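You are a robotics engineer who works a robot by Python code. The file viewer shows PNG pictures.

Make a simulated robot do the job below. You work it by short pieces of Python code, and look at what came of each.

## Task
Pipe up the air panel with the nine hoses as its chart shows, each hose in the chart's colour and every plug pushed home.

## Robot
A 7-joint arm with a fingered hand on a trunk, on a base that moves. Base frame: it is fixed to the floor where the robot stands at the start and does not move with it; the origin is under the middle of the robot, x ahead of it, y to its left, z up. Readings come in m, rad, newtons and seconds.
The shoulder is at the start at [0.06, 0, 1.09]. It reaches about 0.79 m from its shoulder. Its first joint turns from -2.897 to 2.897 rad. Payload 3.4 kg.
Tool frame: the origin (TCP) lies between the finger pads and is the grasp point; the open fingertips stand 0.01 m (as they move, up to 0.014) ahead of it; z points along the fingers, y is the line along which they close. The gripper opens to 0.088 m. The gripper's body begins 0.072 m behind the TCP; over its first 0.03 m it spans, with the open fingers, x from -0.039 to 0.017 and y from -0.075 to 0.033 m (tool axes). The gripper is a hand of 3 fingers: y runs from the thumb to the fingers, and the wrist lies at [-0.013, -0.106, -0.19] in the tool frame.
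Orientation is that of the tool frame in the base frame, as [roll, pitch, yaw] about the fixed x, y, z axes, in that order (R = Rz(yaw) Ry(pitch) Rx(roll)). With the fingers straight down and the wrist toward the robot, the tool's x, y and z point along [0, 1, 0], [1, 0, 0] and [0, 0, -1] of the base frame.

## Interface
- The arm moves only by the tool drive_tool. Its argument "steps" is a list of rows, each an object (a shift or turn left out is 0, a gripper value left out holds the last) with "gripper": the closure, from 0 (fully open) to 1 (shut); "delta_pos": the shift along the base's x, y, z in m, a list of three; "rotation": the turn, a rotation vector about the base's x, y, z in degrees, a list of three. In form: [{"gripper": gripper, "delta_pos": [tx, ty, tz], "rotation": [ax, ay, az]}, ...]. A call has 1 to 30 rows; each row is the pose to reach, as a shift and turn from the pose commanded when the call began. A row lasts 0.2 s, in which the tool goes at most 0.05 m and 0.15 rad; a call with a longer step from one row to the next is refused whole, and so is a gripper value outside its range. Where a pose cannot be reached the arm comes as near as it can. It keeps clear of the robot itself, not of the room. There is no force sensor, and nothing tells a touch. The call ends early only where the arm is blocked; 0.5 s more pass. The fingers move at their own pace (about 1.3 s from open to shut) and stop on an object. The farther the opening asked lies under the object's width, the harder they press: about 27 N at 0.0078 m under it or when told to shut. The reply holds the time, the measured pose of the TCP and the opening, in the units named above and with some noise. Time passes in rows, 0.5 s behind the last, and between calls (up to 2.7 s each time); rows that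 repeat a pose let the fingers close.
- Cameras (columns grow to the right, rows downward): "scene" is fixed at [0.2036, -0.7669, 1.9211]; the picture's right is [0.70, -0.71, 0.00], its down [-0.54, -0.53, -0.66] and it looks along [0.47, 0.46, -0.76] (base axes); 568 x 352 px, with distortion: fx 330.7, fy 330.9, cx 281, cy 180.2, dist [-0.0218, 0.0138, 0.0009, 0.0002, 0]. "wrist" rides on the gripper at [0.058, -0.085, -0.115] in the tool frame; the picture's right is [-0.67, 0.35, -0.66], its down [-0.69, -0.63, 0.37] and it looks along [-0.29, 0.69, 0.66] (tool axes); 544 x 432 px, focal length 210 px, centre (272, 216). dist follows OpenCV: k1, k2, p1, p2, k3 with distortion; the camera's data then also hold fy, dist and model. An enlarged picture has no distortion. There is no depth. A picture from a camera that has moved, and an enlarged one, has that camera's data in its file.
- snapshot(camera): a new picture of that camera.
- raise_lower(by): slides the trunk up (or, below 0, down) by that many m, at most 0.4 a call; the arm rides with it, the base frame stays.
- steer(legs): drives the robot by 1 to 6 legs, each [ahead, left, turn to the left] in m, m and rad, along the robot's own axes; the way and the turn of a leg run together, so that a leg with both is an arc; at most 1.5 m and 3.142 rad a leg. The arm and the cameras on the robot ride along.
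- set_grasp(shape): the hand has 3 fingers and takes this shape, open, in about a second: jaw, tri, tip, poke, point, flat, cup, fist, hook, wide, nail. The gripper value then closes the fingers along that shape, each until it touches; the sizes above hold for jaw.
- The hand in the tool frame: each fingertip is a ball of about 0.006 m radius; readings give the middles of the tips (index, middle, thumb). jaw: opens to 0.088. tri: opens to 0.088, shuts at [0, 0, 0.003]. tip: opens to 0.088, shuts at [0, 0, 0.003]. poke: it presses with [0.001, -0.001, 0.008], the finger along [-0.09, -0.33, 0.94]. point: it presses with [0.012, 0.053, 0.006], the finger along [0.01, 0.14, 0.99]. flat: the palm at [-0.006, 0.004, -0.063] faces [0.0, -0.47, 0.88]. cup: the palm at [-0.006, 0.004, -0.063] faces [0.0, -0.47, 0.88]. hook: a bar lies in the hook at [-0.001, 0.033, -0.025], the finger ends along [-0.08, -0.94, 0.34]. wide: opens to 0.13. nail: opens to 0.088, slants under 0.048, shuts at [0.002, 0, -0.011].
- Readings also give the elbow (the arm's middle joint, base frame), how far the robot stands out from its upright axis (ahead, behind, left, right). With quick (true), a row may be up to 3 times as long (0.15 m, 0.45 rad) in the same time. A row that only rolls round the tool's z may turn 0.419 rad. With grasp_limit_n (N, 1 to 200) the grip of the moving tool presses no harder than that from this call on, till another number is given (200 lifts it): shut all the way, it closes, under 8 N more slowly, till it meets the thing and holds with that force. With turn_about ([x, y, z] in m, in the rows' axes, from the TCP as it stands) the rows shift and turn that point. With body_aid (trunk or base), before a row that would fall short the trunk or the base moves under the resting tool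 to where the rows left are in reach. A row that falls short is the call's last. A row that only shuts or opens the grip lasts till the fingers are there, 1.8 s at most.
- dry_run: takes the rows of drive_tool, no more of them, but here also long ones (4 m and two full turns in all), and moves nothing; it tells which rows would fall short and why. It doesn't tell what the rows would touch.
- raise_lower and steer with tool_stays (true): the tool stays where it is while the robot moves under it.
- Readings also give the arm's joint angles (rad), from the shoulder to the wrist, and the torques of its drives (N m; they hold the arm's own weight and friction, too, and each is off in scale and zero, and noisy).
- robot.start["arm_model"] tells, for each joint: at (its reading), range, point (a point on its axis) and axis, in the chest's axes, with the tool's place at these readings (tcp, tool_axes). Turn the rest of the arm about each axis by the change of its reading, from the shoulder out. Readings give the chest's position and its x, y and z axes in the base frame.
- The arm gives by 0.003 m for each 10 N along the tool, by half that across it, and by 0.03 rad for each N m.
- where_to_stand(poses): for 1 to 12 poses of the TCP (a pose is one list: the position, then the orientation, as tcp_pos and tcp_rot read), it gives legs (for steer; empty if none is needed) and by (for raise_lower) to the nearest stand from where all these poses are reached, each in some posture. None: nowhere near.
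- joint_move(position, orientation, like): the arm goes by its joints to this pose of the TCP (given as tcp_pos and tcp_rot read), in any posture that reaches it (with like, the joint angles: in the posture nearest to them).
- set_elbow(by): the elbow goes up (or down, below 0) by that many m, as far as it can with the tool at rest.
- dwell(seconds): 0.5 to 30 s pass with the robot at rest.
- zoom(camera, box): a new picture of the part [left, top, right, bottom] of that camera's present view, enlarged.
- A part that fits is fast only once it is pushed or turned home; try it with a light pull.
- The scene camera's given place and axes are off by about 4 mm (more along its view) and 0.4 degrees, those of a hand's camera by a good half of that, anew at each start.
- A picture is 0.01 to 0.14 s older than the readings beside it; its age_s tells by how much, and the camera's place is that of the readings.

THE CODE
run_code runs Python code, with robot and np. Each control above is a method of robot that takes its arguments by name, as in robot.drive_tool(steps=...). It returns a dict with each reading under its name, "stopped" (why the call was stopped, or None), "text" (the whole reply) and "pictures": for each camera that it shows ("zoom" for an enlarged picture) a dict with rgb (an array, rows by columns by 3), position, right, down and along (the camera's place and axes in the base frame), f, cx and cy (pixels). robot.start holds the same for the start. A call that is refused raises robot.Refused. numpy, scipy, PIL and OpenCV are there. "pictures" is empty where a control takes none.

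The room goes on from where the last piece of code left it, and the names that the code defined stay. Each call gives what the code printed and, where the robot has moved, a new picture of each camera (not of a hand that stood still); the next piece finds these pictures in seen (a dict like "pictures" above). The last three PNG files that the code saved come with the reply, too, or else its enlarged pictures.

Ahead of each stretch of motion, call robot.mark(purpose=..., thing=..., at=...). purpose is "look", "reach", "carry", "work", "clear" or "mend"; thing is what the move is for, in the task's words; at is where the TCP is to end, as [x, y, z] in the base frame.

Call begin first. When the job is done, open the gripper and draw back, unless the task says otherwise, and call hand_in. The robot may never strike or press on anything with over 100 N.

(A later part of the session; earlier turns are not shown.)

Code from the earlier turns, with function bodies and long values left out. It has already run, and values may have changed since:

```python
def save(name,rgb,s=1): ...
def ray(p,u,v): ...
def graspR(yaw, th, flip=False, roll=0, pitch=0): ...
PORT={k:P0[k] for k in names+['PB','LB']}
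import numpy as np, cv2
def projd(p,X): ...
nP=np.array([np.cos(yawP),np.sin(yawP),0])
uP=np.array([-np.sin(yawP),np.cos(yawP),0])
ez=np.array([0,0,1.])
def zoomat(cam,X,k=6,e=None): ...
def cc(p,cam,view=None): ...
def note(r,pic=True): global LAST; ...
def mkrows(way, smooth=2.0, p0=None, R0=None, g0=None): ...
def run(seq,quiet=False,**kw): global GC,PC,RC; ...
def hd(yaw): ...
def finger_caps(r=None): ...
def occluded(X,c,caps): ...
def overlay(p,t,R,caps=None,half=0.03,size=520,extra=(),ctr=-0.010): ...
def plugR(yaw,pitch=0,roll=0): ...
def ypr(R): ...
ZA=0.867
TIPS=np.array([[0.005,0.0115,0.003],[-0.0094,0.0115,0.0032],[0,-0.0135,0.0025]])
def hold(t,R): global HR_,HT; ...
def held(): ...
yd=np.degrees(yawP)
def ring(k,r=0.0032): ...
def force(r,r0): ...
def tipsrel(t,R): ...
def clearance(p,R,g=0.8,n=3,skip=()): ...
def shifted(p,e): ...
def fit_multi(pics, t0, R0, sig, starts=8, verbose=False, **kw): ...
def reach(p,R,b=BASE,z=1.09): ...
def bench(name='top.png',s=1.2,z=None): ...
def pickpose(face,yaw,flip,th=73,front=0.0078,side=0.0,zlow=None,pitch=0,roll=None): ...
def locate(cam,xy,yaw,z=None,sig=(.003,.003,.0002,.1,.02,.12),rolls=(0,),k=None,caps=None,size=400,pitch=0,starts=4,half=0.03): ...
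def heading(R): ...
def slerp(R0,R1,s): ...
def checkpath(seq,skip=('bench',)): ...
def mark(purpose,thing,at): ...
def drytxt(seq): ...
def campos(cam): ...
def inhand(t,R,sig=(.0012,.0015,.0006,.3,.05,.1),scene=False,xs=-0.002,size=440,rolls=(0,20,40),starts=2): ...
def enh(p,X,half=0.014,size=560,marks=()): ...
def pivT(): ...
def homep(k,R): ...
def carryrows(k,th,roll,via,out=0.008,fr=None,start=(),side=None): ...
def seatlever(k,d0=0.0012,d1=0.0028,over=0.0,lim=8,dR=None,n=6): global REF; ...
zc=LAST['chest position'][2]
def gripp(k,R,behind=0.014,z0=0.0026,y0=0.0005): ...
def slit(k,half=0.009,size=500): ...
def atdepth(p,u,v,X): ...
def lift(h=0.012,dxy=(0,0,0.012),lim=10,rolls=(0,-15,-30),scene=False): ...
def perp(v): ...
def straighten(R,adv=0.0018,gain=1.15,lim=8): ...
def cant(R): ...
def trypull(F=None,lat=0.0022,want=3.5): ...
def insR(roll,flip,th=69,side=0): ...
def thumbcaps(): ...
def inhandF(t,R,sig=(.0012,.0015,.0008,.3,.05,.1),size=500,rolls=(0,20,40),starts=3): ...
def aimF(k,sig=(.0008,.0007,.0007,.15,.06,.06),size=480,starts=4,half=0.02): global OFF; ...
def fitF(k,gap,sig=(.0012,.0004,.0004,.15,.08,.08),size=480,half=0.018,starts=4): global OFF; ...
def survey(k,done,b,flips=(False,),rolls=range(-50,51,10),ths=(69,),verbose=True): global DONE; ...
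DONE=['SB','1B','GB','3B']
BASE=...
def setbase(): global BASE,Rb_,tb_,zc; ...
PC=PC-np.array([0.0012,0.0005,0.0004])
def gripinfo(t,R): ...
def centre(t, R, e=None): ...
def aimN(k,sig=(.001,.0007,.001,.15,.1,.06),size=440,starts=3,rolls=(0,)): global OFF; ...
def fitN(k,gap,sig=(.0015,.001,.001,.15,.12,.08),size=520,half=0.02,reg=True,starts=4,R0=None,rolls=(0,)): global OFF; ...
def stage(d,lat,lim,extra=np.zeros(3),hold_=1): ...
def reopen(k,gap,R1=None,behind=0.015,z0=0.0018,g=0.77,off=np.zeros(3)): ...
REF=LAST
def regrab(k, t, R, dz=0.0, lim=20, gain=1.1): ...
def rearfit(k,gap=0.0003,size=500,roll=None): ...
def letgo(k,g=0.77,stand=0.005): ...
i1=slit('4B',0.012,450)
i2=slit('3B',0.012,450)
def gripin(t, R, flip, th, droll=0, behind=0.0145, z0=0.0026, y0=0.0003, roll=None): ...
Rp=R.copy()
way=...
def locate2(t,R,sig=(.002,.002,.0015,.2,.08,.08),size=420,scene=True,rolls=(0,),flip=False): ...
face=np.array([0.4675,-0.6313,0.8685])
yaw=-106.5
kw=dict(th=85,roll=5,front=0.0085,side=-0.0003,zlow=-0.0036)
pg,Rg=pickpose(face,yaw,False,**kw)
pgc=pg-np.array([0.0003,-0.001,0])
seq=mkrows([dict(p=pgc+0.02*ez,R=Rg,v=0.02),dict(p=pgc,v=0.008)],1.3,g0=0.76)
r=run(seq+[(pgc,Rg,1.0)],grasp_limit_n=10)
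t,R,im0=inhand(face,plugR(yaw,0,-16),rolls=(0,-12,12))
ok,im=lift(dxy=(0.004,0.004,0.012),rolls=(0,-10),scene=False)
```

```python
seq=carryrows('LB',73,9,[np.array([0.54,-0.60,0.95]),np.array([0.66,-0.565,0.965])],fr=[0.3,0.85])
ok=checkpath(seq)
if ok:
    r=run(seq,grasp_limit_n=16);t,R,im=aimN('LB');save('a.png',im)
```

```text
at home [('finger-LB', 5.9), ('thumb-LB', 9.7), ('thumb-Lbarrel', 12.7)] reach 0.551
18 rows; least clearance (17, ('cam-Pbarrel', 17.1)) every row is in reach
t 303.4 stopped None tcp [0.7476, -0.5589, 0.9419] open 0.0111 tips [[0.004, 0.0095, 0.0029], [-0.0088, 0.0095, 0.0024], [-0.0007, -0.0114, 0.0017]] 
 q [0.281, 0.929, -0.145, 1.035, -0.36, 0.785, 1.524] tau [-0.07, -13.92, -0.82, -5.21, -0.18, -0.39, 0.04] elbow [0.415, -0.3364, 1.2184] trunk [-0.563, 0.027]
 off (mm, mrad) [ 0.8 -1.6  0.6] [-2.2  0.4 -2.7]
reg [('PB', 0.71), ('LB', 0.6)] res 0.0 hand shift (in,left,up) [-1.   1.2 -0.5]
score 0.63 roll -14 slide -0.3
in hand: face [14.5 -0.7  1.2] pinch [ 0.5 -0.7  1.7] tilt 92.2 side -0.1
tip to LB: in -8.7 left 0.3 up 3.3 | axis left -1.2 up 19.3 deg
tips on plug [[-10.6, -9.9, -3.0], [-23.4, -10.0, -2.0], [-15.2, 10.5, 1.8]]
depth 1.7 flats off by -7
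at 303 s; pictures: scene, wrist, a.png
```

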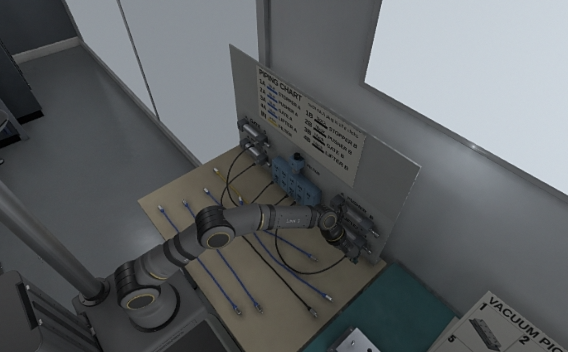

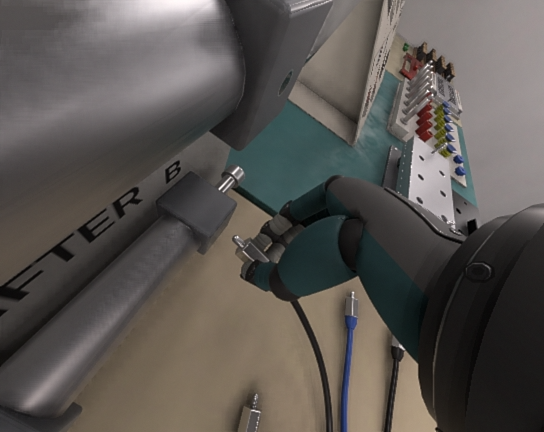

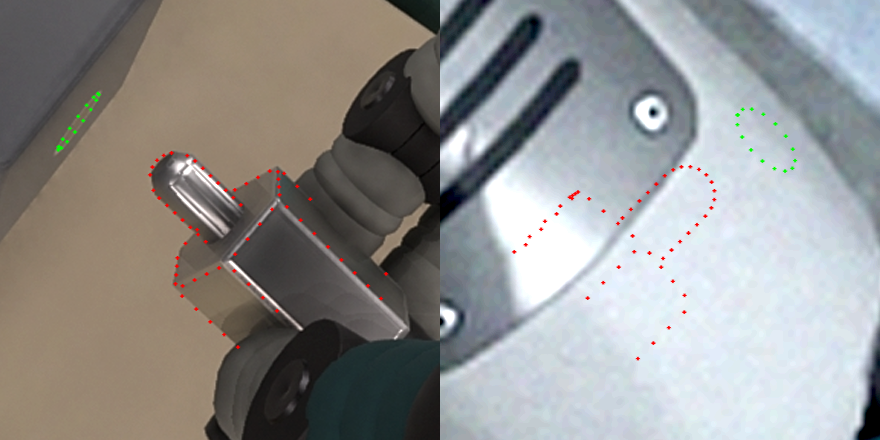

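```python
def feed(R,adv=0.003,relief=0.0017,lim=14,gain=0.6):
    a=R[:,0];pv,s=pivT();y=perp(RC[:,1]);z=perp(RC[:,2]);c=(a-nP*(a@nP))*(s+0.0085)*gain+relief*z;p0=PC.copy()
    r=run([(p0+c*0.7+0.1*adv*nP,RC,1.0),(p0+c+0.5*adv*nP,RC,1.0),(p0+c+adv*nP,RC,1.0)],grasp_limit_n=lim,quiet=True);print('force',force(r,REF));return r
mark('work','black hose plug into LIFTER B',homep('LB',RC))
r=seatlever('LB',d0=0.0005,d1=0.0012,over=5);print(force(r,REF))
t,R,im0=fitN('LB',0.008)
if cant(R)<7 and (PORT['LB']-t)@nP<0.0097:
    r=feed(R);t,R,im=fitN('LB',0.0062);save('a.png',np.hstack([im0,im]))
else: save('a.png',im0)
```

```text
t 305.5 stopped None tcp [0.7584, -0.5628, 0.9471] open 0.0103 tips [[0.004, 0.0095, 0.0029], [-0.009, 0.0096, 0.0024], [-0.0006, -0.0123, 0.0018]] 
 q [0.288, 0.983, -0.134, 0.923, -0.347, 0.843, 1.501] tau [-0.87, -16.89, -0.4, -6.42, -0.17, -0.97, 0.18] elbow [0.4219, -0.3425, 1.2064] trunk [-0.563, 0.027]
 off (mm, mrad) [ 0.7 -1.6 -1.5] [-2.9  1.9 -4.4]
[1.2 0.9 3.9]
reg [] res 0.0 hand shift (in,left,up) [0. 0. 0.]
score 0.64 gap 6.1 roll -16 tip to LB: in 3.9 left -0.4 up -0.0 | axis left 0.8 up 2.0 deg
in hand: face [13.1 -1.   5.8] pinch [-0.4 -1.2  2.1] tilt 74.9 side 0.5
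tips on plug [[-9.4, -10.6, -1.2], [-22.1, -10.3, -4.1], [-14.3, 11.0, 2.0]]
depth 2.3 flats off by -5
 off (mm, mrad) [-2.3 -2.2 -0.2] [-3.6  5.  -2.6]
force [4.6 1.2 2.3]
reg [] res 0.0 hand shift (in,left,up) [0. 0. 0.]
score 0.64 gap 6.5 roll -16 tip to LB: in 3.5 left -0.7 up -0.5 | axis left 2.9 up 3.6 deg
in hand: face [12.4 -0.6  6.2] pinch [-1.2 -0.2  2.9] tilt 76.3 side -1.7
tips on plug [[-8.1, -9.6, 0.1], [-22.6, -10.1, -2.4], [-13.6, 9.9, 2.7]]
depth 3.2 flats off by -5
at 307 s; pictures: scene, wrist, a.png
```

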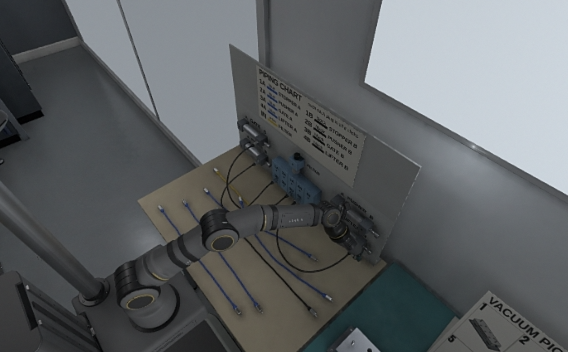

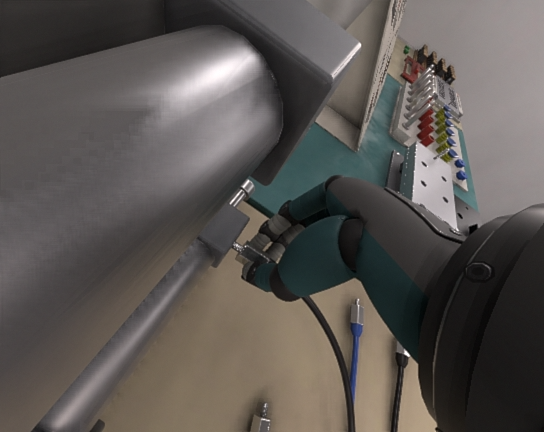

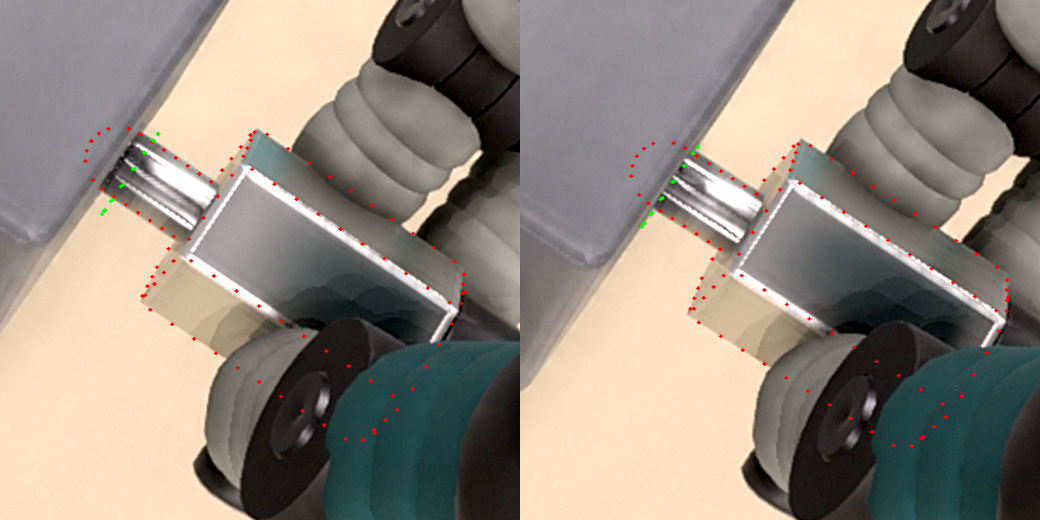

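```python
def pressN(k,gap,R,over=0.0085,lat=0.0025,gain=0.8):
    a=R[:,0];pv,s=pivT();c=(a-nP*(a@nP))*(s+0.007)*gain;y=perp(-RC[:,1]);p0=PC.copy();D=gap+over;n=int(np.ceil(D/0.0026))
    seq=[(p0+0.5*c,RC,1.0)]+[(p0+c+d*nP+y*lat*np.clip(d/0.008,0,1),RC,1.0) for d in np.linspace(0,D,n+1)[1:]]
    tx=drytxt(seq)
    if 'every row' not in tx: raise RuntimeError(tx)
    r=run(seq+[seq[-1]],grasp_limit_n=200,quiet=True);print('force',force(r,REF),r['fingertips']);return r
r=pressN('LB',0.0066,R,over=0.008)
OFF=np.zeros(3);save('a.png',np.hstack([rearfit('LB'),slit('LB')]))
```

```text
off (mm, mrad) [-6.1 -4.1  0. ] [-3.4  7.8 -8.7]
force [16.4  2.2  3. ] [[0.0035, 0.0101, 0.0026], [-0.0076, 0.0101, 0.0025], [-0.0032, -0.0102, 0.0017]]
standoff -10.3 score 0.71 gap 0.6 roll -17 tip to LB: in 9.4 left -0.0 up 0.0 | axis left 0.1 up -0.0 deg
tips on plug [[-4.2, -11.3, -0.4], [-14.9, -11.0, -3.5], [-11.3, 8.8, 1.6]]
cam standoff -10.3
at 309 s; pictures: scene, wrist, a.png
```

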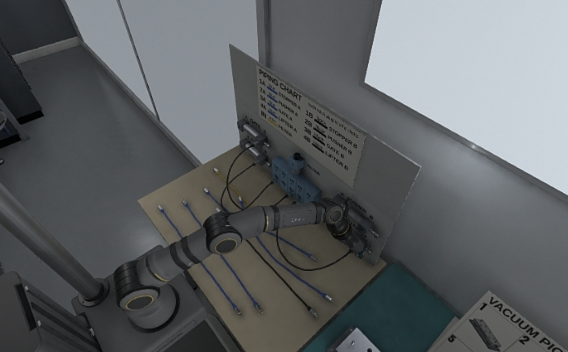

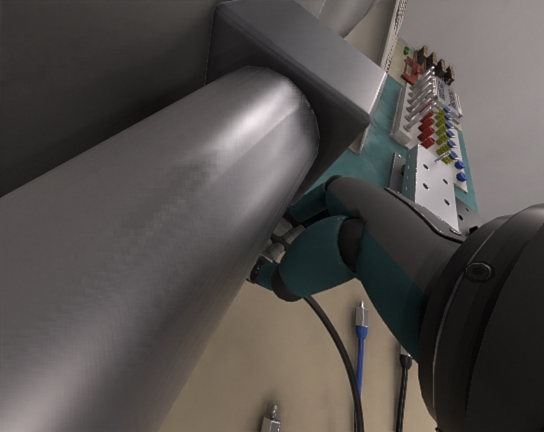

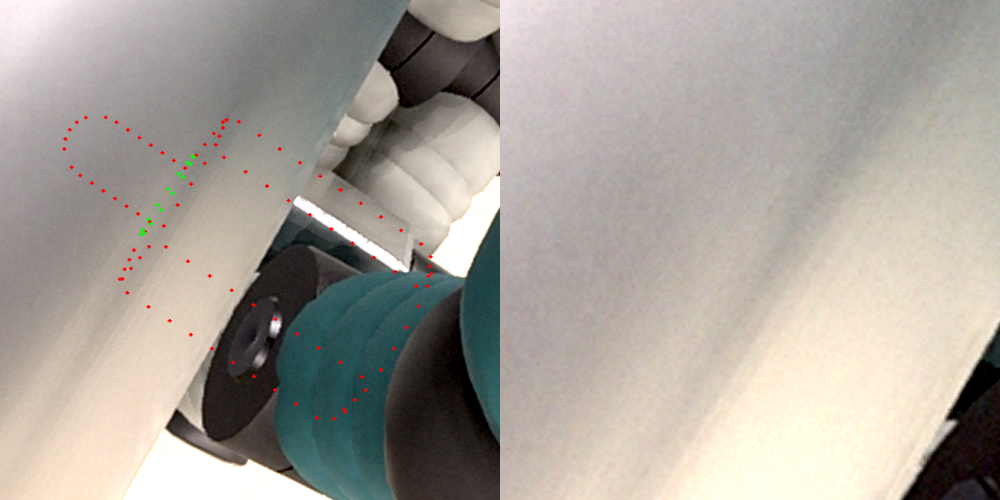

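```python
r=trypull(lat=0.003,want=7.5)
r=letgo('LB');OFF=np.zeros(3);i1=slit('LB',0.012,500);save('a.png',i1);bench()
```

```text
off (mm, mrad) [ 1.6 -2.4  0.4] [-4.5 -1.4 -1.7]
pull [-4.   0.9  0.8]
 off (mm, mrad) [ 2.5 -2.6 -0.4] [-2.8 -0.2 -1.4]
cam standoff 3.9
at 313 s; pictures: scene, wrist, a.png, top.png
```

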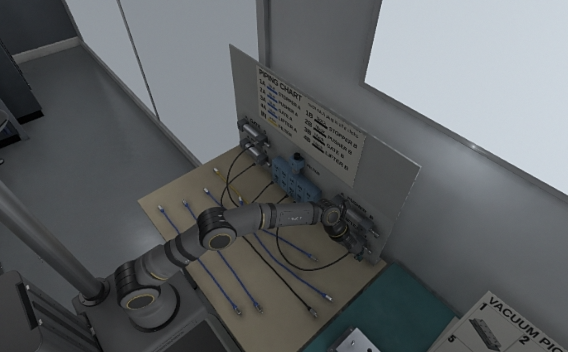

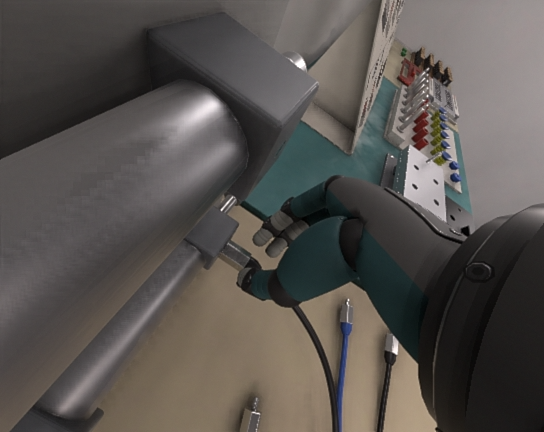

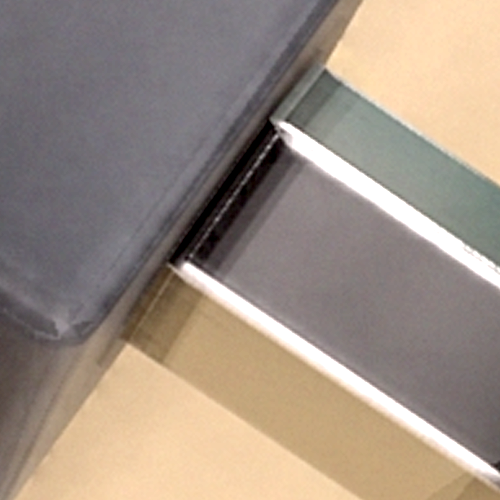

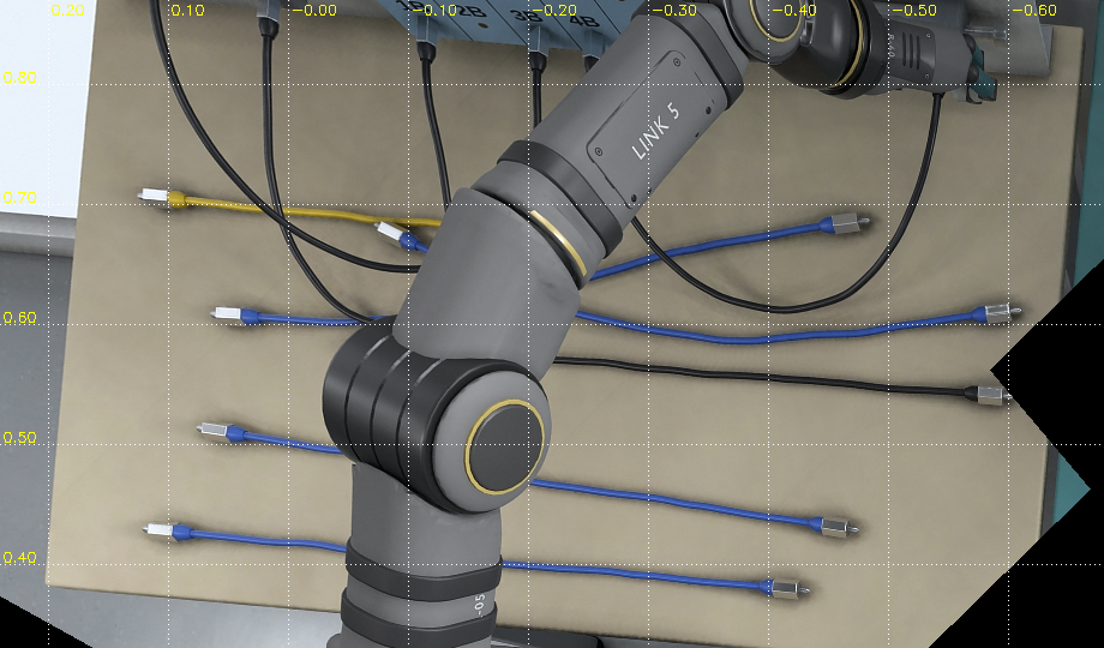

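```python
DONE.append('LB')
survey('PB',DONE,BASE,ths=(70,73),rolls=range(-30,31,10));survey('2B',DONE+['PB'],BASE,ths=(69,72),rolls=range(0,51,8))
t,R,im0=locate('scene',np.array([0.54,-0.586]),-95,rolls=(0,),starts=2);face=t.copy();yaw=heading(R)
KN=dict(th=89,roll=3.5,front=0.008,side=-0.0005,zlow=-0.003)
pg,Rg=pickpose(face,yaw,False,**KN)
way=[dict(p=PC+np.array([-0.03,0,0.02]),v=0.025),dict(p=np.array([0.63,-0.57,0.99]),R=slerp(RC,Rg,0.55)),dict(p=pg+np.array([0.005,0.0,0.065]),R=Rg),dict(p=pg+0.035*ez,v=0.02)]
seq=mkrows(way);ok=checkpath(seq);print(drytxt(mkrows(way+[dict(p=pg)])))
if ok:
    mark('reach','black hose, plug for PUSHER B',pg);r=run(seq)
    t,R,im=locate('wrist',face-0.01*hd(yaw),yaw,rolls=(0,),caps=finger_caps(),starts=3);print('diff',((t-face)*1e3).round(1));save('a.png',np.hstack([im0,im]))
```

```text
PB N 70 -30 [('thumb-Pbarrel', 10.8), ('finger-Pbarrel', 14.1)] reach 0.523 q7 1.86 
PB N 70 -20 [('thumb-Pbarrel', 10.8), ('finger-Prod', 15.2)] reach 0.530 q7 1.72 
PB N 70 -10 [('thumb-Pbarrel', 10.8), ('finger-Prod', 13.6)] reach 0.540 q7 1.33 
PB N 70 0 [('thumb-Pbarrel', 10.8), ('finger-Prod', 12.5)] reach 0.553 q7 1.29 
PB N 70 10 [('thumb-Pbarrel', 10.9), ('finger-Prod', 12.3)] reach 0.567 q7 1.31 
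PB N 73 -30 [('thumb-Pbarrel', 10.1), ('cam-plate', 10.2)] reach 0.532 q7 1.82 
PB N 73 -20 [('thumb-Pbarrel', 10.1), ('cam-plate', 10.2)] reach 0.540 q7 1.57 
PB N 73 -10 [('thumb-Pbarrel', 10.1), ('cam-plate', 10.2)] reach 0.550 q7 1.34 
PB N 73 0 [('thumb-Pbarrel', 10.1), ('cam-plate', 10.2)] reach 0.562 q7 1.29 
2B N 69 0 [('finger-plug3B', 2.3), ('cam-Grod', 3.6)] reach 0.552 q7 2.10 
scene face [ 0.5401 -0.5958  0.8676] ypr [-94.8   0.5  -3.2] score 0.56
17 rows; least clearance (0, ('thumb-plugLB', 16.1)) every row is in reach
every row is in reach
t 316.7 stopped None tcp [0.5414, -0.5847, 0.9036] open 0.0205 tips [[0.0051, 0.0159, 0.0032], [-0.0091, 0.0159, 0.0027], [-0.0002, -0.0175, 0.0022]] 
 q [0.367, 1.07, -0.398, 0.951, -0.01, 1.627, 2.496] tau [0.06, -13.42, -1.71, -4.14, -0.26, 0.21, 0.02] elbow [0.4217, -0.3681, 1.186] trunk [-0.563, 0.027]
 off (mm, mrad) [ 0.7 -1.6  0.7] [-4.8 -0.8  3.5]
wrist face [ 0.5403 -0.5965  0.8676] ypr [-95.    1.    4.2] score 0.50
diff [ 0.2 -0.7 -0. ]
at 317 s; pictures: scene, wrist, a.png
```

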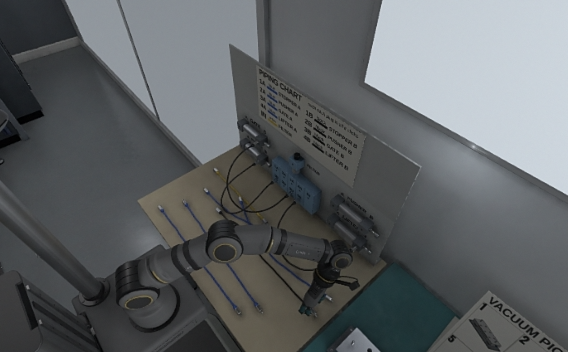

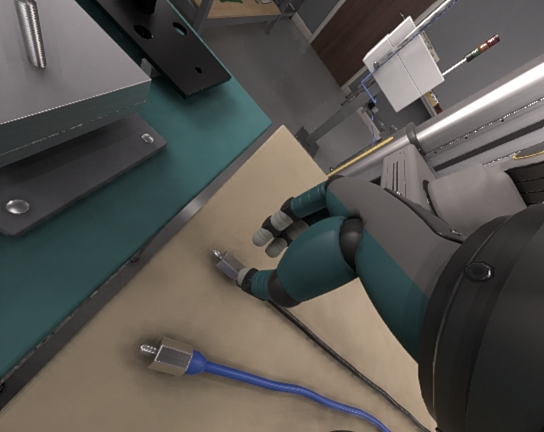

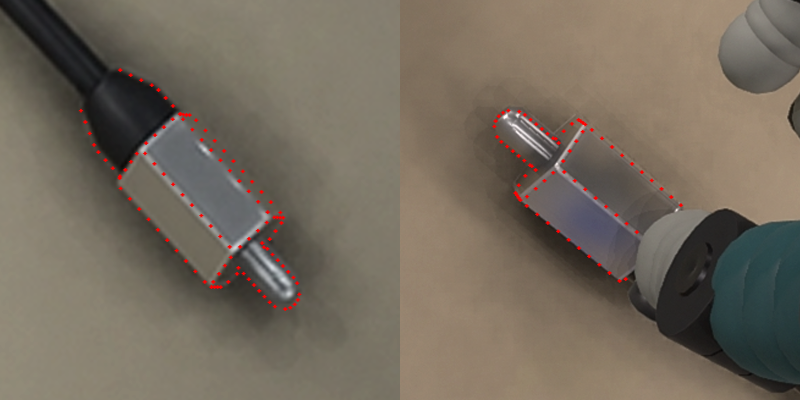

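```python
def pickN(face,yaw,bias=np.zeros(3),flip=False,g=0.76,kw=None,scuff=0.005,lim=10,dxy=(0,0,0.012),roll0=0):
    kw=kw or KN;pg,Rg=pickpose(face,yaw,flip,**kw);pg=pg-bias
    seq=mkrows([dict(p=pg+0.02*ez,R=Rg,v=0.02,w=0.08),dict(p=pg,v=0.008)],1.3,g0=g);tx=drytxt(seq)
    if 'every row' not in tx: raise RuntimeError(tx)
    r=run(seq+[(pg,Rg,1.0)],grasp_limit_n=lim,quiet=True);print('open',r['opening'])
    t,R,im0=(inhandF if flip else inhand)(face,plugR(yaw,0,roll0),rolls=(0,-15,15),size=440);tipsrel(t,R);gripinfo(t,R)
    return t,R,im0[:,:440]
def scufflift(scuff=0.005,dxy=(0,0,0.012),lim=10,flip=False):
    y=-RC[:,1].copy();y[2]=0;y/=np.linalg.norm(y);p1=PC+scuff*y+0.0006*ez;p2=p1+0.011*ez
    seq=mkrows([dict(p=p1,v=0.003),dict(p=p2,v=0.005),dict(p=p2+np.array(dxy),v=0.01)],1.0)
    r=run(seq,grasp_limit_n=lim,quiet=True);print('open',r['opening'],r['fingertips'])
    t,R=held();t,R,im=(inhandF if flip else inhand)(t,R,rolls=(0,-12,-24,12),size=440);tipsrel(t,R);gripinfo(t,R)
    return t,R,im
face=(face+t)/2;face[2]=ZA
t,R,im0=pickN(face,-95,bias=np.array([0.0005,-0.0012,0]))
mark('carry','black hose, plug for PUSHER B',PORT['PB']-0.03*nP)
t,R,im=scufflift();save('a.png',np.hstack([im0,im]))
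```

```text
off (mm, mrad) [ 0.4 -1.3  2.6] [-3.4 -1.8 -3.4]
open 0.0112
score 0.47 [ 0.5387 -0.5963  0.8682] [-92.5  -1.7  -8.7]
in hand: face [13.2 -0.   3.3] pinch [-0.8  0.6  3.4] tilt 90.3 side -2.8
tips on plug [[-8.5, -10.2, -0.2], [-22.4, -9.6, 0.3], [-12.5, 11.6, 1.9]]
depth 3.4 flats off by -18
 off (mm, mrad) [ 1.6 -1.8  0.1] [-3.7  0.7 -1.8]
open 0.0112 [[0.0052, 0.0106, 0.0029], [-0.0087, 0.0106, 0.0025], [0.0001, -0.0111, 0.0022]]
score 0.50 [ 0.5449 -0.5971  0.8896] [-92.5  -2.5 -10.9]
in hand: face [13.1 -0.   3.1] pinch [-0.9  0.6  3.4] tilt 91.1 side -2.8
tips on plug [[-8.4, -10.2, -0.2], [-22.3, -9.6, 0.5], [-12.4, 11.6, 1.8]]
depth 3.4 flats off by -16
at 321 s; pictures: scene, wrist, a.png
```

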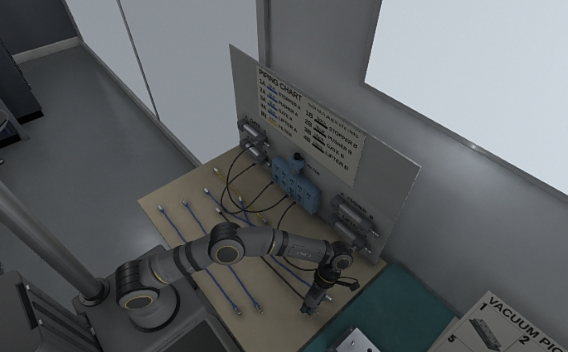

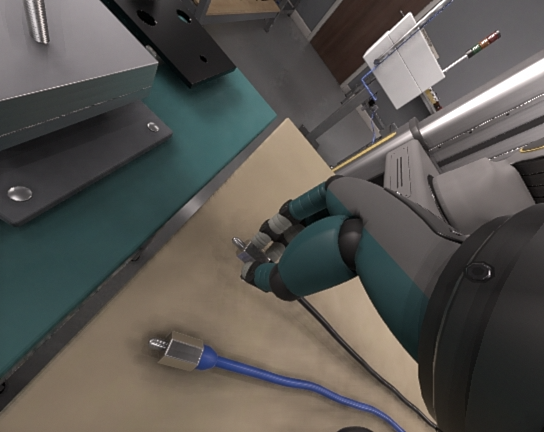

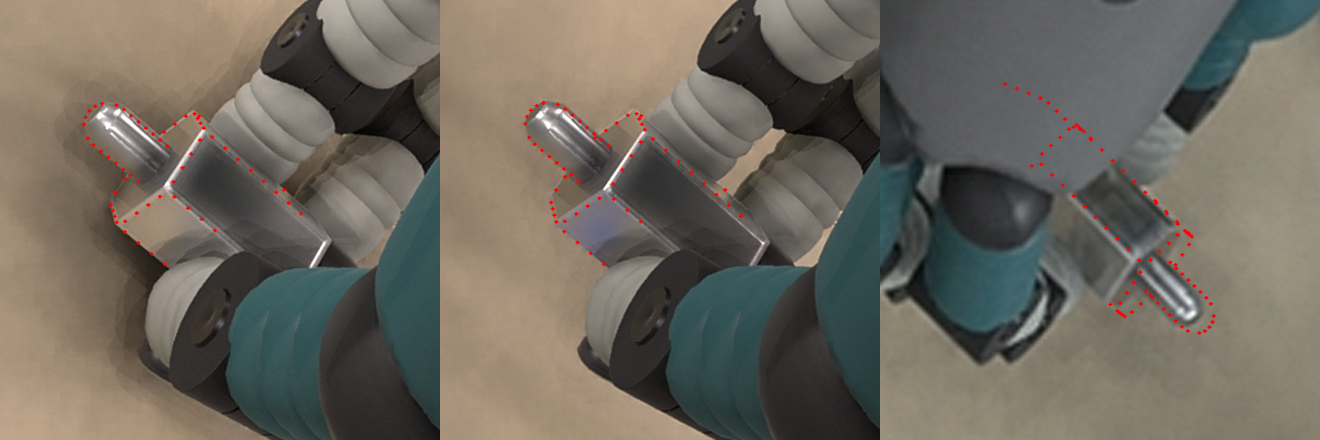

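```python
t,s=centre(t,R,np.zeros(3));hold(t,R)
seq=carryrows('PB',73,-12,[np.array([0.575,-0.585,0.99]),np.array([0.67,-0.565,1.06])],fr=[0.3,0.85])
ok=checkpath(seq)
if ok:
    r=run(seq,grasp_limit_n=22);t,R,im=aimN('PB');save('a.png',im)
```

```text
at home [('finger-PB', 4.9), ('cam-plate', 6.7), ('thumb-PB', 8.3)] reach 0.551
17 rows; least clearance (16, ('finger-PB', 20.7)) every row is in reach
t 325.1 stopped None tcp [0.7485, -0.5593, 1.0469] open 0.0084 tips [[0.0008, 0.0108, 0.0032], [-0.0104, 0.0104, 0.0034], [-0.0034, -0.0117, 0.0016]] 
 q [0.04, 0.824, -0.347, 1.04, -0.663, 0.937, 1.772] tau [0.51, -13.07, -1.67, -5.21, -0.42, -0.14, -0.01] elbow [0.418, -0.2907, 1.245] trunk [-0.563, 0.027]
 off (mm, mrad) [ 1.2 -0.5  0.5] [-1.9  1.4  4.6]
reg [] res 0.0 hand shift (in,left,up) [0. 0. 0.]
score 0.58 roll -33 slide -0.2
in hand: face [12.1 -1.   1.7] pinch [-1.9 -0.2  2.1] tilt 91.5 side -3.2
tip to PB: in -8.3 left 0.4 up 1.4 | axis left 4.6 up 17.9 deg
tips on plug [[-11.9, -11.1, 1.5], [-23.1, -10.1, 1.4], [-14.8, 11.4, -2.2]]
depth 2.1 flats off by -10
at 325 s; pictures: scene, wrist, a.png
```

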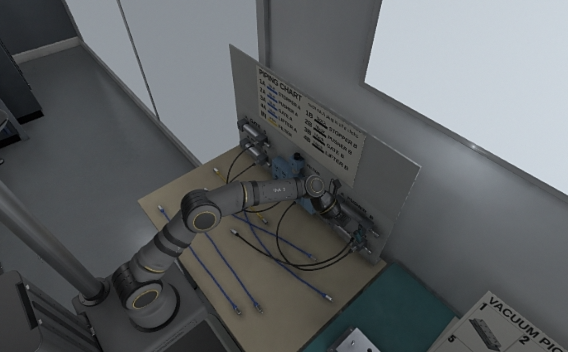

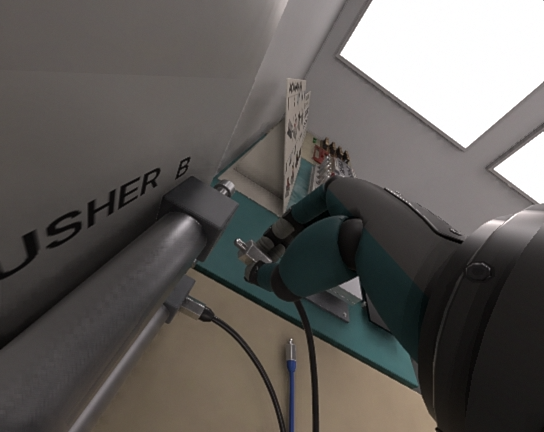

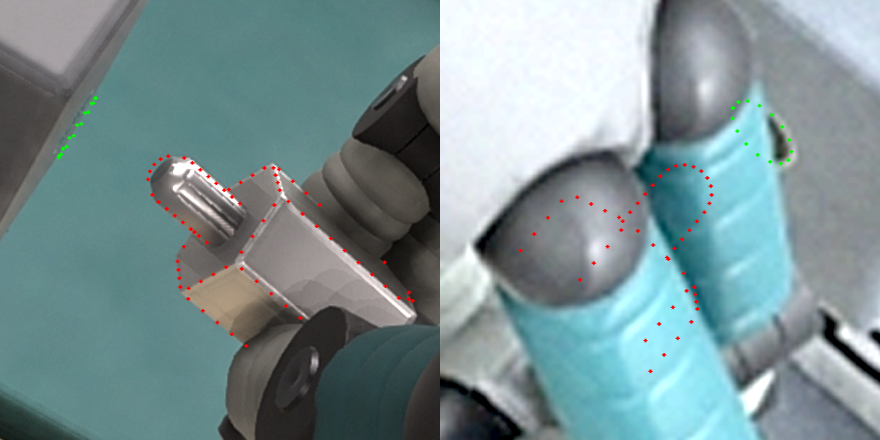

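```python
def reggraze(k,search=0.003,plug=None):
    # the port's bright rim, seen nearly edge-on
    p=cc(zoomat('wrist',PORT[k],6),'wrist');X=PORT[k];m=p['f']/((X-p['position'])@p['along']);I=cv2.GaussianBlur(p['rgb'].astype(np.float32),(0,0),0.7)
    an=np.linspace(0,6.283,48,endpoint=False)[:,None];e=np.cos(an)*uP+np.sin(an)*ez;uv=projd(p,X+0.0035*e);c=projd(p,X)
    U,S_,Vt=np.linalg.svd(uv-c,full_matrices=False);ma,mi=Vt;a=np.abs((uv-c)@ma).max();b=np.abs((uv-c)@mi).max()
    out=c+np.cos(an)*ma*(a+0.0009*m)+np.sin(an)*mi*(b+0.00035*m)
    s=np.arange(-search,search,0.00005)*m;A,B=np.meshgrid(s,s);A=A.ravel();B=B.ravel()
    f=lambda q:cv2.remap(I,(q[:,0]+A[:,None]).astype(np.float32),(q[:,1]+B[:,None]).astype(np.float32),cv2.INTER_LINEAR)
    Vi,Vo=f(uv),f(out);br=lambda V:V[...,0]+V[...,1]*0.5
    d=br(Vi)-np.median(br(Vo),axis=1)[:,None];S=np.percentile(d,25,axis=1)+0.5*d.mean(1)-0.7*br(Vo).std(1);i=S.argmax()
    o,dd=ray(p,*(c+[A[i],B[i]]));e=X-o;e=e-dd*(e@dd);print(k,'rim %.1f shift'%S[i],(np.array([e@nP,e@uP,e[2]])*1e3).round(1))
    return e,enh(shifted(p,e),X,0.008,440,marks=[(ring(k,0.0042)[::2],(0,255,0))])
e,i1=reggraze('PB');save('a.png',np.hstack([i1,slit('LB',0.012,440)]))
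```

```text
PB rim 0.3 shift [ 0.  -2.4  2.3]
cam standoff 5.7
at 325 s; pictures: a.png
```

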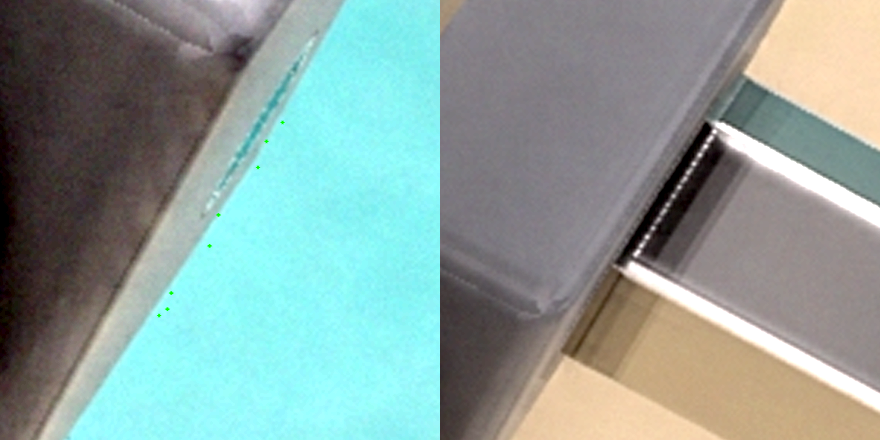

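```python
def reggraze(k,search=0.003,size=440,plug=None):
    p=cc(zoomat('wrist',PORT[k],6),'wrist');X=PORT[k];m=p['f']/((X-p['position'])@p['along'])
    I=p['rgb'].astype(np.float32);I=cv2.GaussianBlur(I,(0,0),0.6);H=np.linalg.norm(I-cv2.medianBlur(p['rgb'],9).astype(np.float32),axis=2);H=cv2.GaussianBlur(H/(H+4),(0,0),0.8)
    an=np.linspace(0,6.283,48,endpoint=False)[:,None];e=np.cos(an)*uP+np.sin(an)*ez;uv=projd(p,X+0.0034*e);c=projd(p,X)
    ma,mi=np.linalg.svd(uv-c,full_matrices=False)[2];a=np.abs((uv-c)@ma).max();b=np.abs((uv-c)@mi).max()
    if plug is not None:
        t,R=plug;caps=[(t+R[:,0]*s,0.003) for s in np.arange(0,0.008,0.0015) if (t+R[:,0]*s-X)@nP<0.001];uv=uv[~occluded(X+0.0034*e,p['position'],caps)]
    ext=np.array([c+sg*ma*(a+s*m)+mi*b*w for sg in(-1,1) for s in(0.0006,0.001,0.0015,0.002) for w in(-0.7,0,0.7)])
    s=np.arange(-search,search,0.00005)*m;A,B=np.meshgrid(s,s);A=A.ravel();B=B.ravel()
    f=lambda q:cv2.remap(H,(q[:,0]+A[:,None]).astype(np.float32),(q[:,1]+B[:,None]).astype(np.float32),cv2.INTER_LINEAR)
    S=f(uv).mean(1)-f(ext).mean(1);i=S.argmax()
    o,dd=ray(p,*(c+[A[i],B[i]]));e=X-o;e=e-dd*(e@dd);print(k,'rim %.2f shift'%S[i],(np.array([e@nP,e@uP,e[2]])*1e3).round(1))
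    return e,enh(shifted(p,e),X,0.008,size,marks=[(ring(k,0.0042)[::2],(0,255,0))])
e,i1=reggraze('PB');save('a.png',i1)
```

```text
PB rim 0.32 shift [-0.6  0.4 -0.4]
at 325 s; pictures: a.png
```

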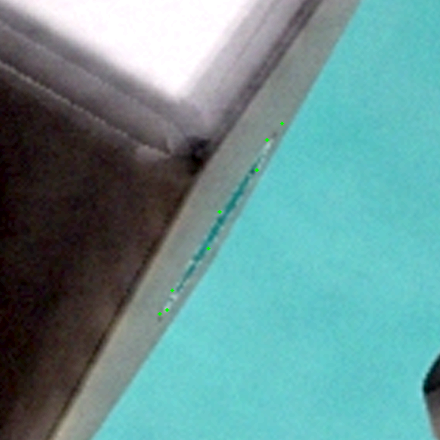

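```python
OFF=-0.0006*nP+0.0008*uP
mark('work','black hose plug into PUSHER B',homep('PB',RC))
r=seatlever('PB',d0=0.0005,d1=0.0012,over=5);print(force(r,REF))
t,R,im0=fitN('PB',0.008,reg=False)
if cant(R)<7 and (PORT['PB']-t)@nP<0.0097:
    r=feed(R,relief=0.0012);t,R,im=fitN('PB',0.0062,reg=False);save('a.png',np.hstack([im0,im]))
else: save('a.png',im0)
```

```text
t 326.8 stopped None tcp [0.7588, -0.561, 1.0518] open 0.0102 tips [[0.0057, 0.0099, 0.0031], [-0.0097, 0.0116, 0.0029], [-0.003, -0.011, 0.0017]] 
 q [0.061, 0.88, -0.332, 0.927, -0.639, 0.988, 1.731] tau [-1.81, -16.23, -0.97, -7.47, -0.61, -1.14, 0.13] elbow [0.423, -0.2963, 1.2319] trunk [-0.563, 0.027]
 off (mm, mrad) [ 0.  -1.8 -2. ] [0.5 5.  0.3]
[3.  2.5 4.7]
score 0.58 gap 6.9 roll -31 tip to PB: in 2.9 left -0.5 up 2.4 | axis left 4.9 up 12.7 deg
in hand: face [11.9 -1.1  3.6] pinch [-2.1  0.1  2.8] tilt 86.8 side -4.8
tips on plug [[-7.1, -10.1, 2.6], [-22.6, -10.7, 2.0], [-14.1, 11.1, -1.6]]
depth 2.9 flats off by -12
at 327 s; pictures: scene, wrist, a.png
```

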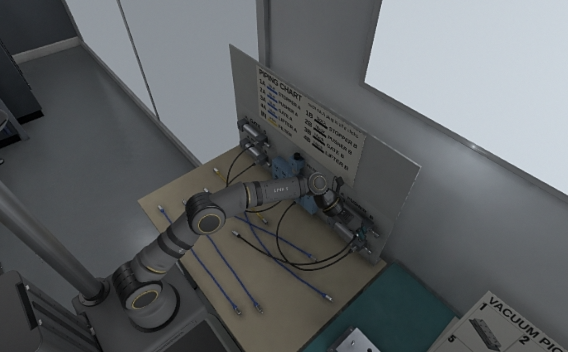

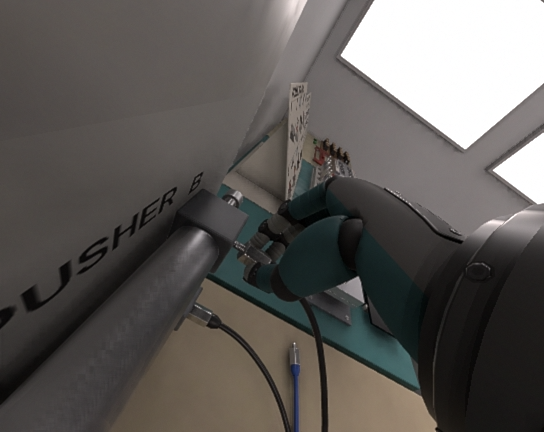

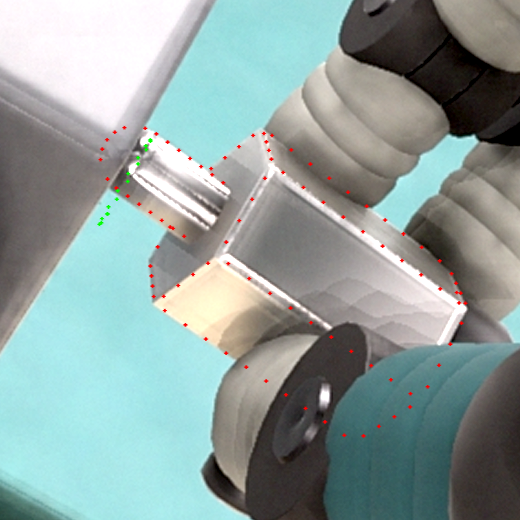

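```python
r=straighten(R,adv=0.0006,gain=1.1,lim=7)
t,R,im0=fitN('PB',0.0075,reg=False);save('a.png',im0)
```

```text
off (mm, mrad) [ 0.3 -0.4  0.5] [-1.6  1.3  2.7]
force [ 1.7 -0.2  0.8]
score 0.72 gap 6.6 roll -22 tip to PB: in 3.3 left -0.7 up -1.0 | axis left -1.5 up -5.3 deg
in hand: face [ 9.2 -0.3 10.7] pinch [-3.7  0.2  5.3] tilt 67.6 side -2.3
tips on plug [[-6.7, -9.1, 6.8], [-20.8, -9.9, 2.3], [-11.4, 11.6, 2.6]]
depth 6.9 flats off by -20
at 328 s; pictures: scene, wrist, a.png
```

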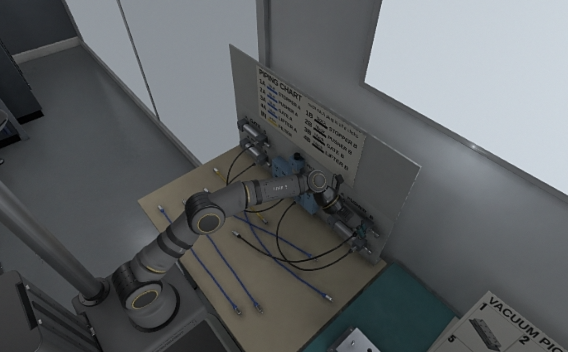

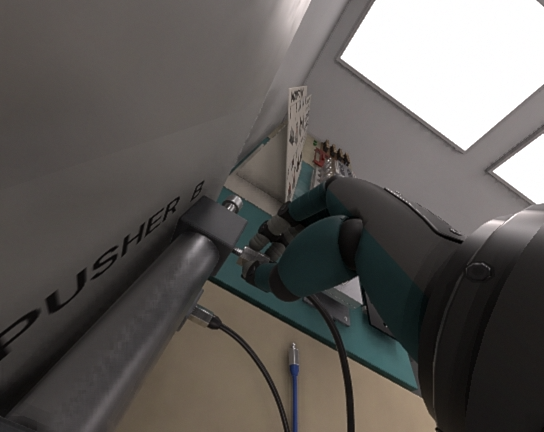

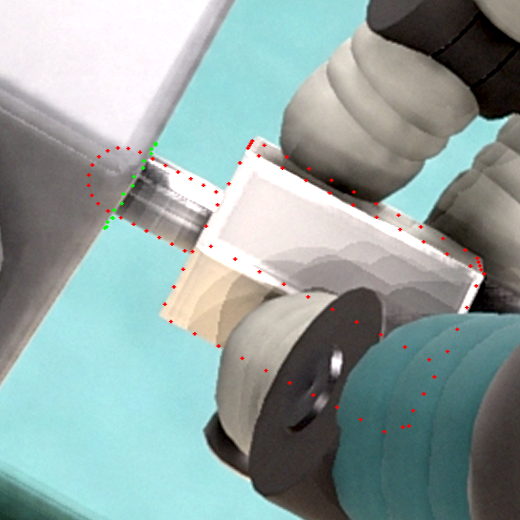

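```python
z=perp(RC[:,2]);y=perp(-RC[:,1]);p0=PC.copy()
r=run([(p0+0.0012*z+0.001*nP,RC,1.0),(p0+0.0022*z+0.0025*nP,RC,1.0),(p0+0.0025*z+0.0042*nP+0.0005*y,RC,1.0)],grasp_limit_n=10,quiet=True);print(force(r,REF),r['fingertips'])
t,R,im0=fitN('PB',0.0055,reg=False);save('a.png',im0)
```

```text
off (mm, mrad) [-1.9 -0.9  2.2] [-1.5  0.4  1.1]
[ 5.7 -1.2 -0.7] [[0.005, 0.0095, 0.0032], [-0.0096, 0.0107, 0.0027], [-0.0011, -0.0112, 0.0013]]
score 0.71 gap 6.2 roll -22 tip to PB: in 3.8 left -1.8 up -1.0 | axis left -4.1 up -3.0 deg
in hand: face [ 7.8 -0.3  9.8] pinch [-5.3 -0.5  4.8] tilt 69.2 side 0.7
tips on plug [[-4.8, -8.6, 7.1], [-18.7, -10.9, 2.8], [-11.5, 11.5, 2.4]]
depth 6.9 flats off by -20
at 329 s; pictures: scene, wrist, a.png
```

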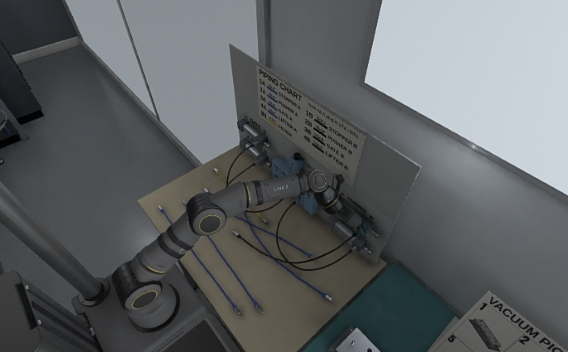

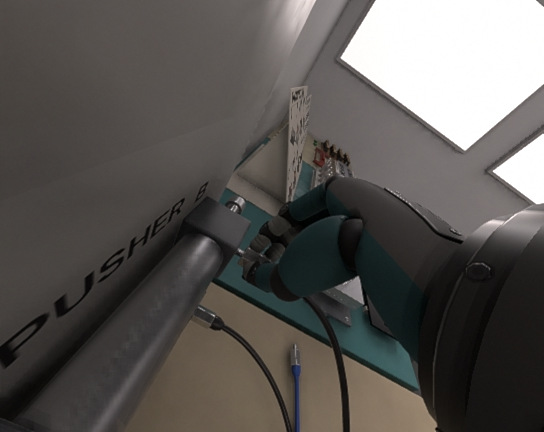

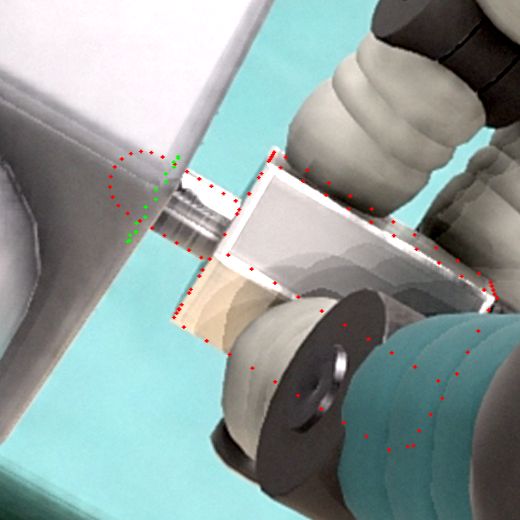

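```python
p0=PC.copy();c=-0.0006*uP-0.0006*ez
r=run([(p0+c+0.0018*nP,RC,1.0),(p0+c+0.0035*nP,RC,1.0),(p0+c+0.0048*nP,RC,1.0)],grasp_limit_n=14,quiet=True);print(force(r,REF),r['fingertips'])
t,R,im0=fitN('PB',0.0045,reg=False);save('a.png',im0)
```

```text
off (mm, mrad) [-2.7 -0.3  2.9] [-1.5  2.3  0.8]
[10.3 -1.6 -2.1] [[0.0046, 0.0085, 0.0008], [-0.0096, 0.0107, 0.0027], [-0.0023, -0.0094, 0.0015]]
score 0.72 gap 4.3 roll -21 tip to PB: in 5.6 left -2.7 up -2.2 | axis left -4.9 up -3.2 deg
in hand: face [ 5.4  0.3 10.5] pinch [-7.7 -0.1  5.4] tilt 69.0 side 1.4
tips on plug [[-4.0, -6.3, 10.3], [-16.5, -10.2, 4.1], [-10.6, 10.4, 3.5]]
depth 8.4 flats off by -21
at 331 s; pictures: scene, wrist, a.png
```

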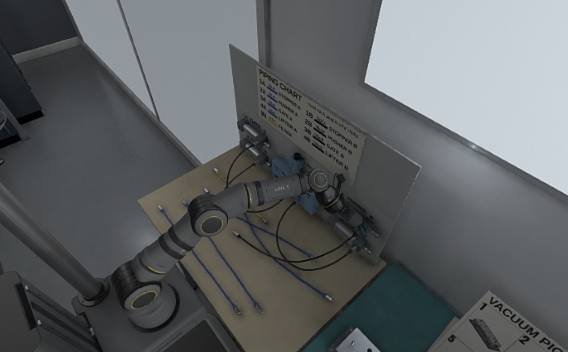

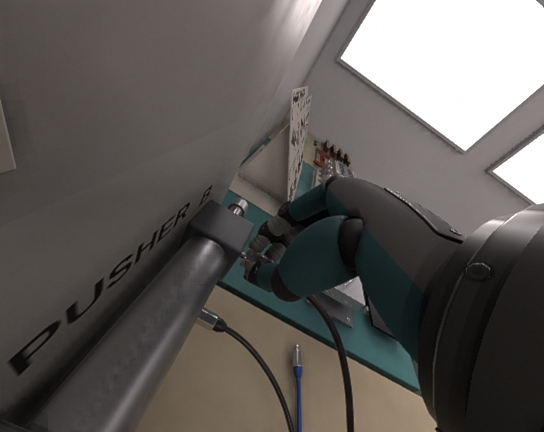

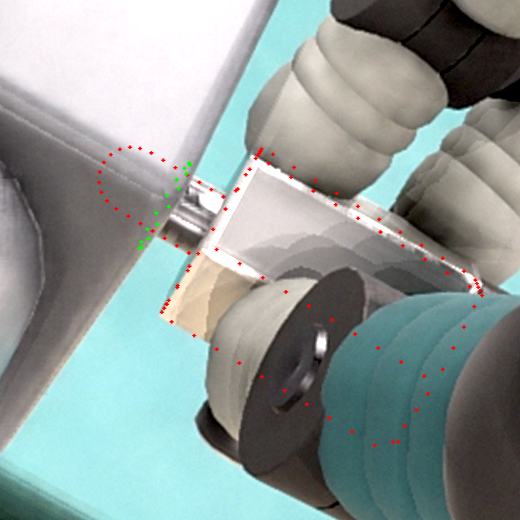

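```python
BIAS=np.array([0.0008,-0.0012,0.0003])
R1=insR(4,False,68);ph=gripp('PB',R1,0.008);print(clearance(ph,R1),reach(ph,R1,BASE,zc))
mark('mend','black hose plug in PUSHER B',PC-0.012*nP)
r=reopen('PB',0.0044,R1,z0=0.0012,off=-0.0008*ez);REF=LAST
e,i1=reggraze('PB',plug=(PORT['PB']-0.0044*nP,plugR(yd)))
t,R,im=fitN('PB',0.0044,R0=plugR(yd,0,-21),reg=False);save('a.png',np.hstack([im,cv2.resize(i1,(520,520))]))
```

```text
[('finger-PB', 2.6), ('thumb-PB', 4.6), ('thumb-Pbarrel', 7.4)] 0.5495776261732351
shift [-8.4  1.3 -6.3]
 off (mm, mrad) [ 1.7 -0.8  0.4] [-3.9  4.4 -1.9]
PB rim 0.42 shift [ 1.2 -0.3  0.2]
score 0.66 gap 3.3 roll -21 tip to PB: in 6.7 left -0.5 up 1.4 | axis left -2.4 up 5.0 deg
in hand: face [14.7  0.9  5.7] pinch [1.3 0.4 1.7] tilt 73.3 side 2.0
tips on plug [[-9.7, -12.9, -1.4], [-23.6, -14.8, -5.8], [-17.7, 14.8, 0.5]]
depth 1.4 flats off by -5
at 332 s; pictures: scene, wrist, a.png
```

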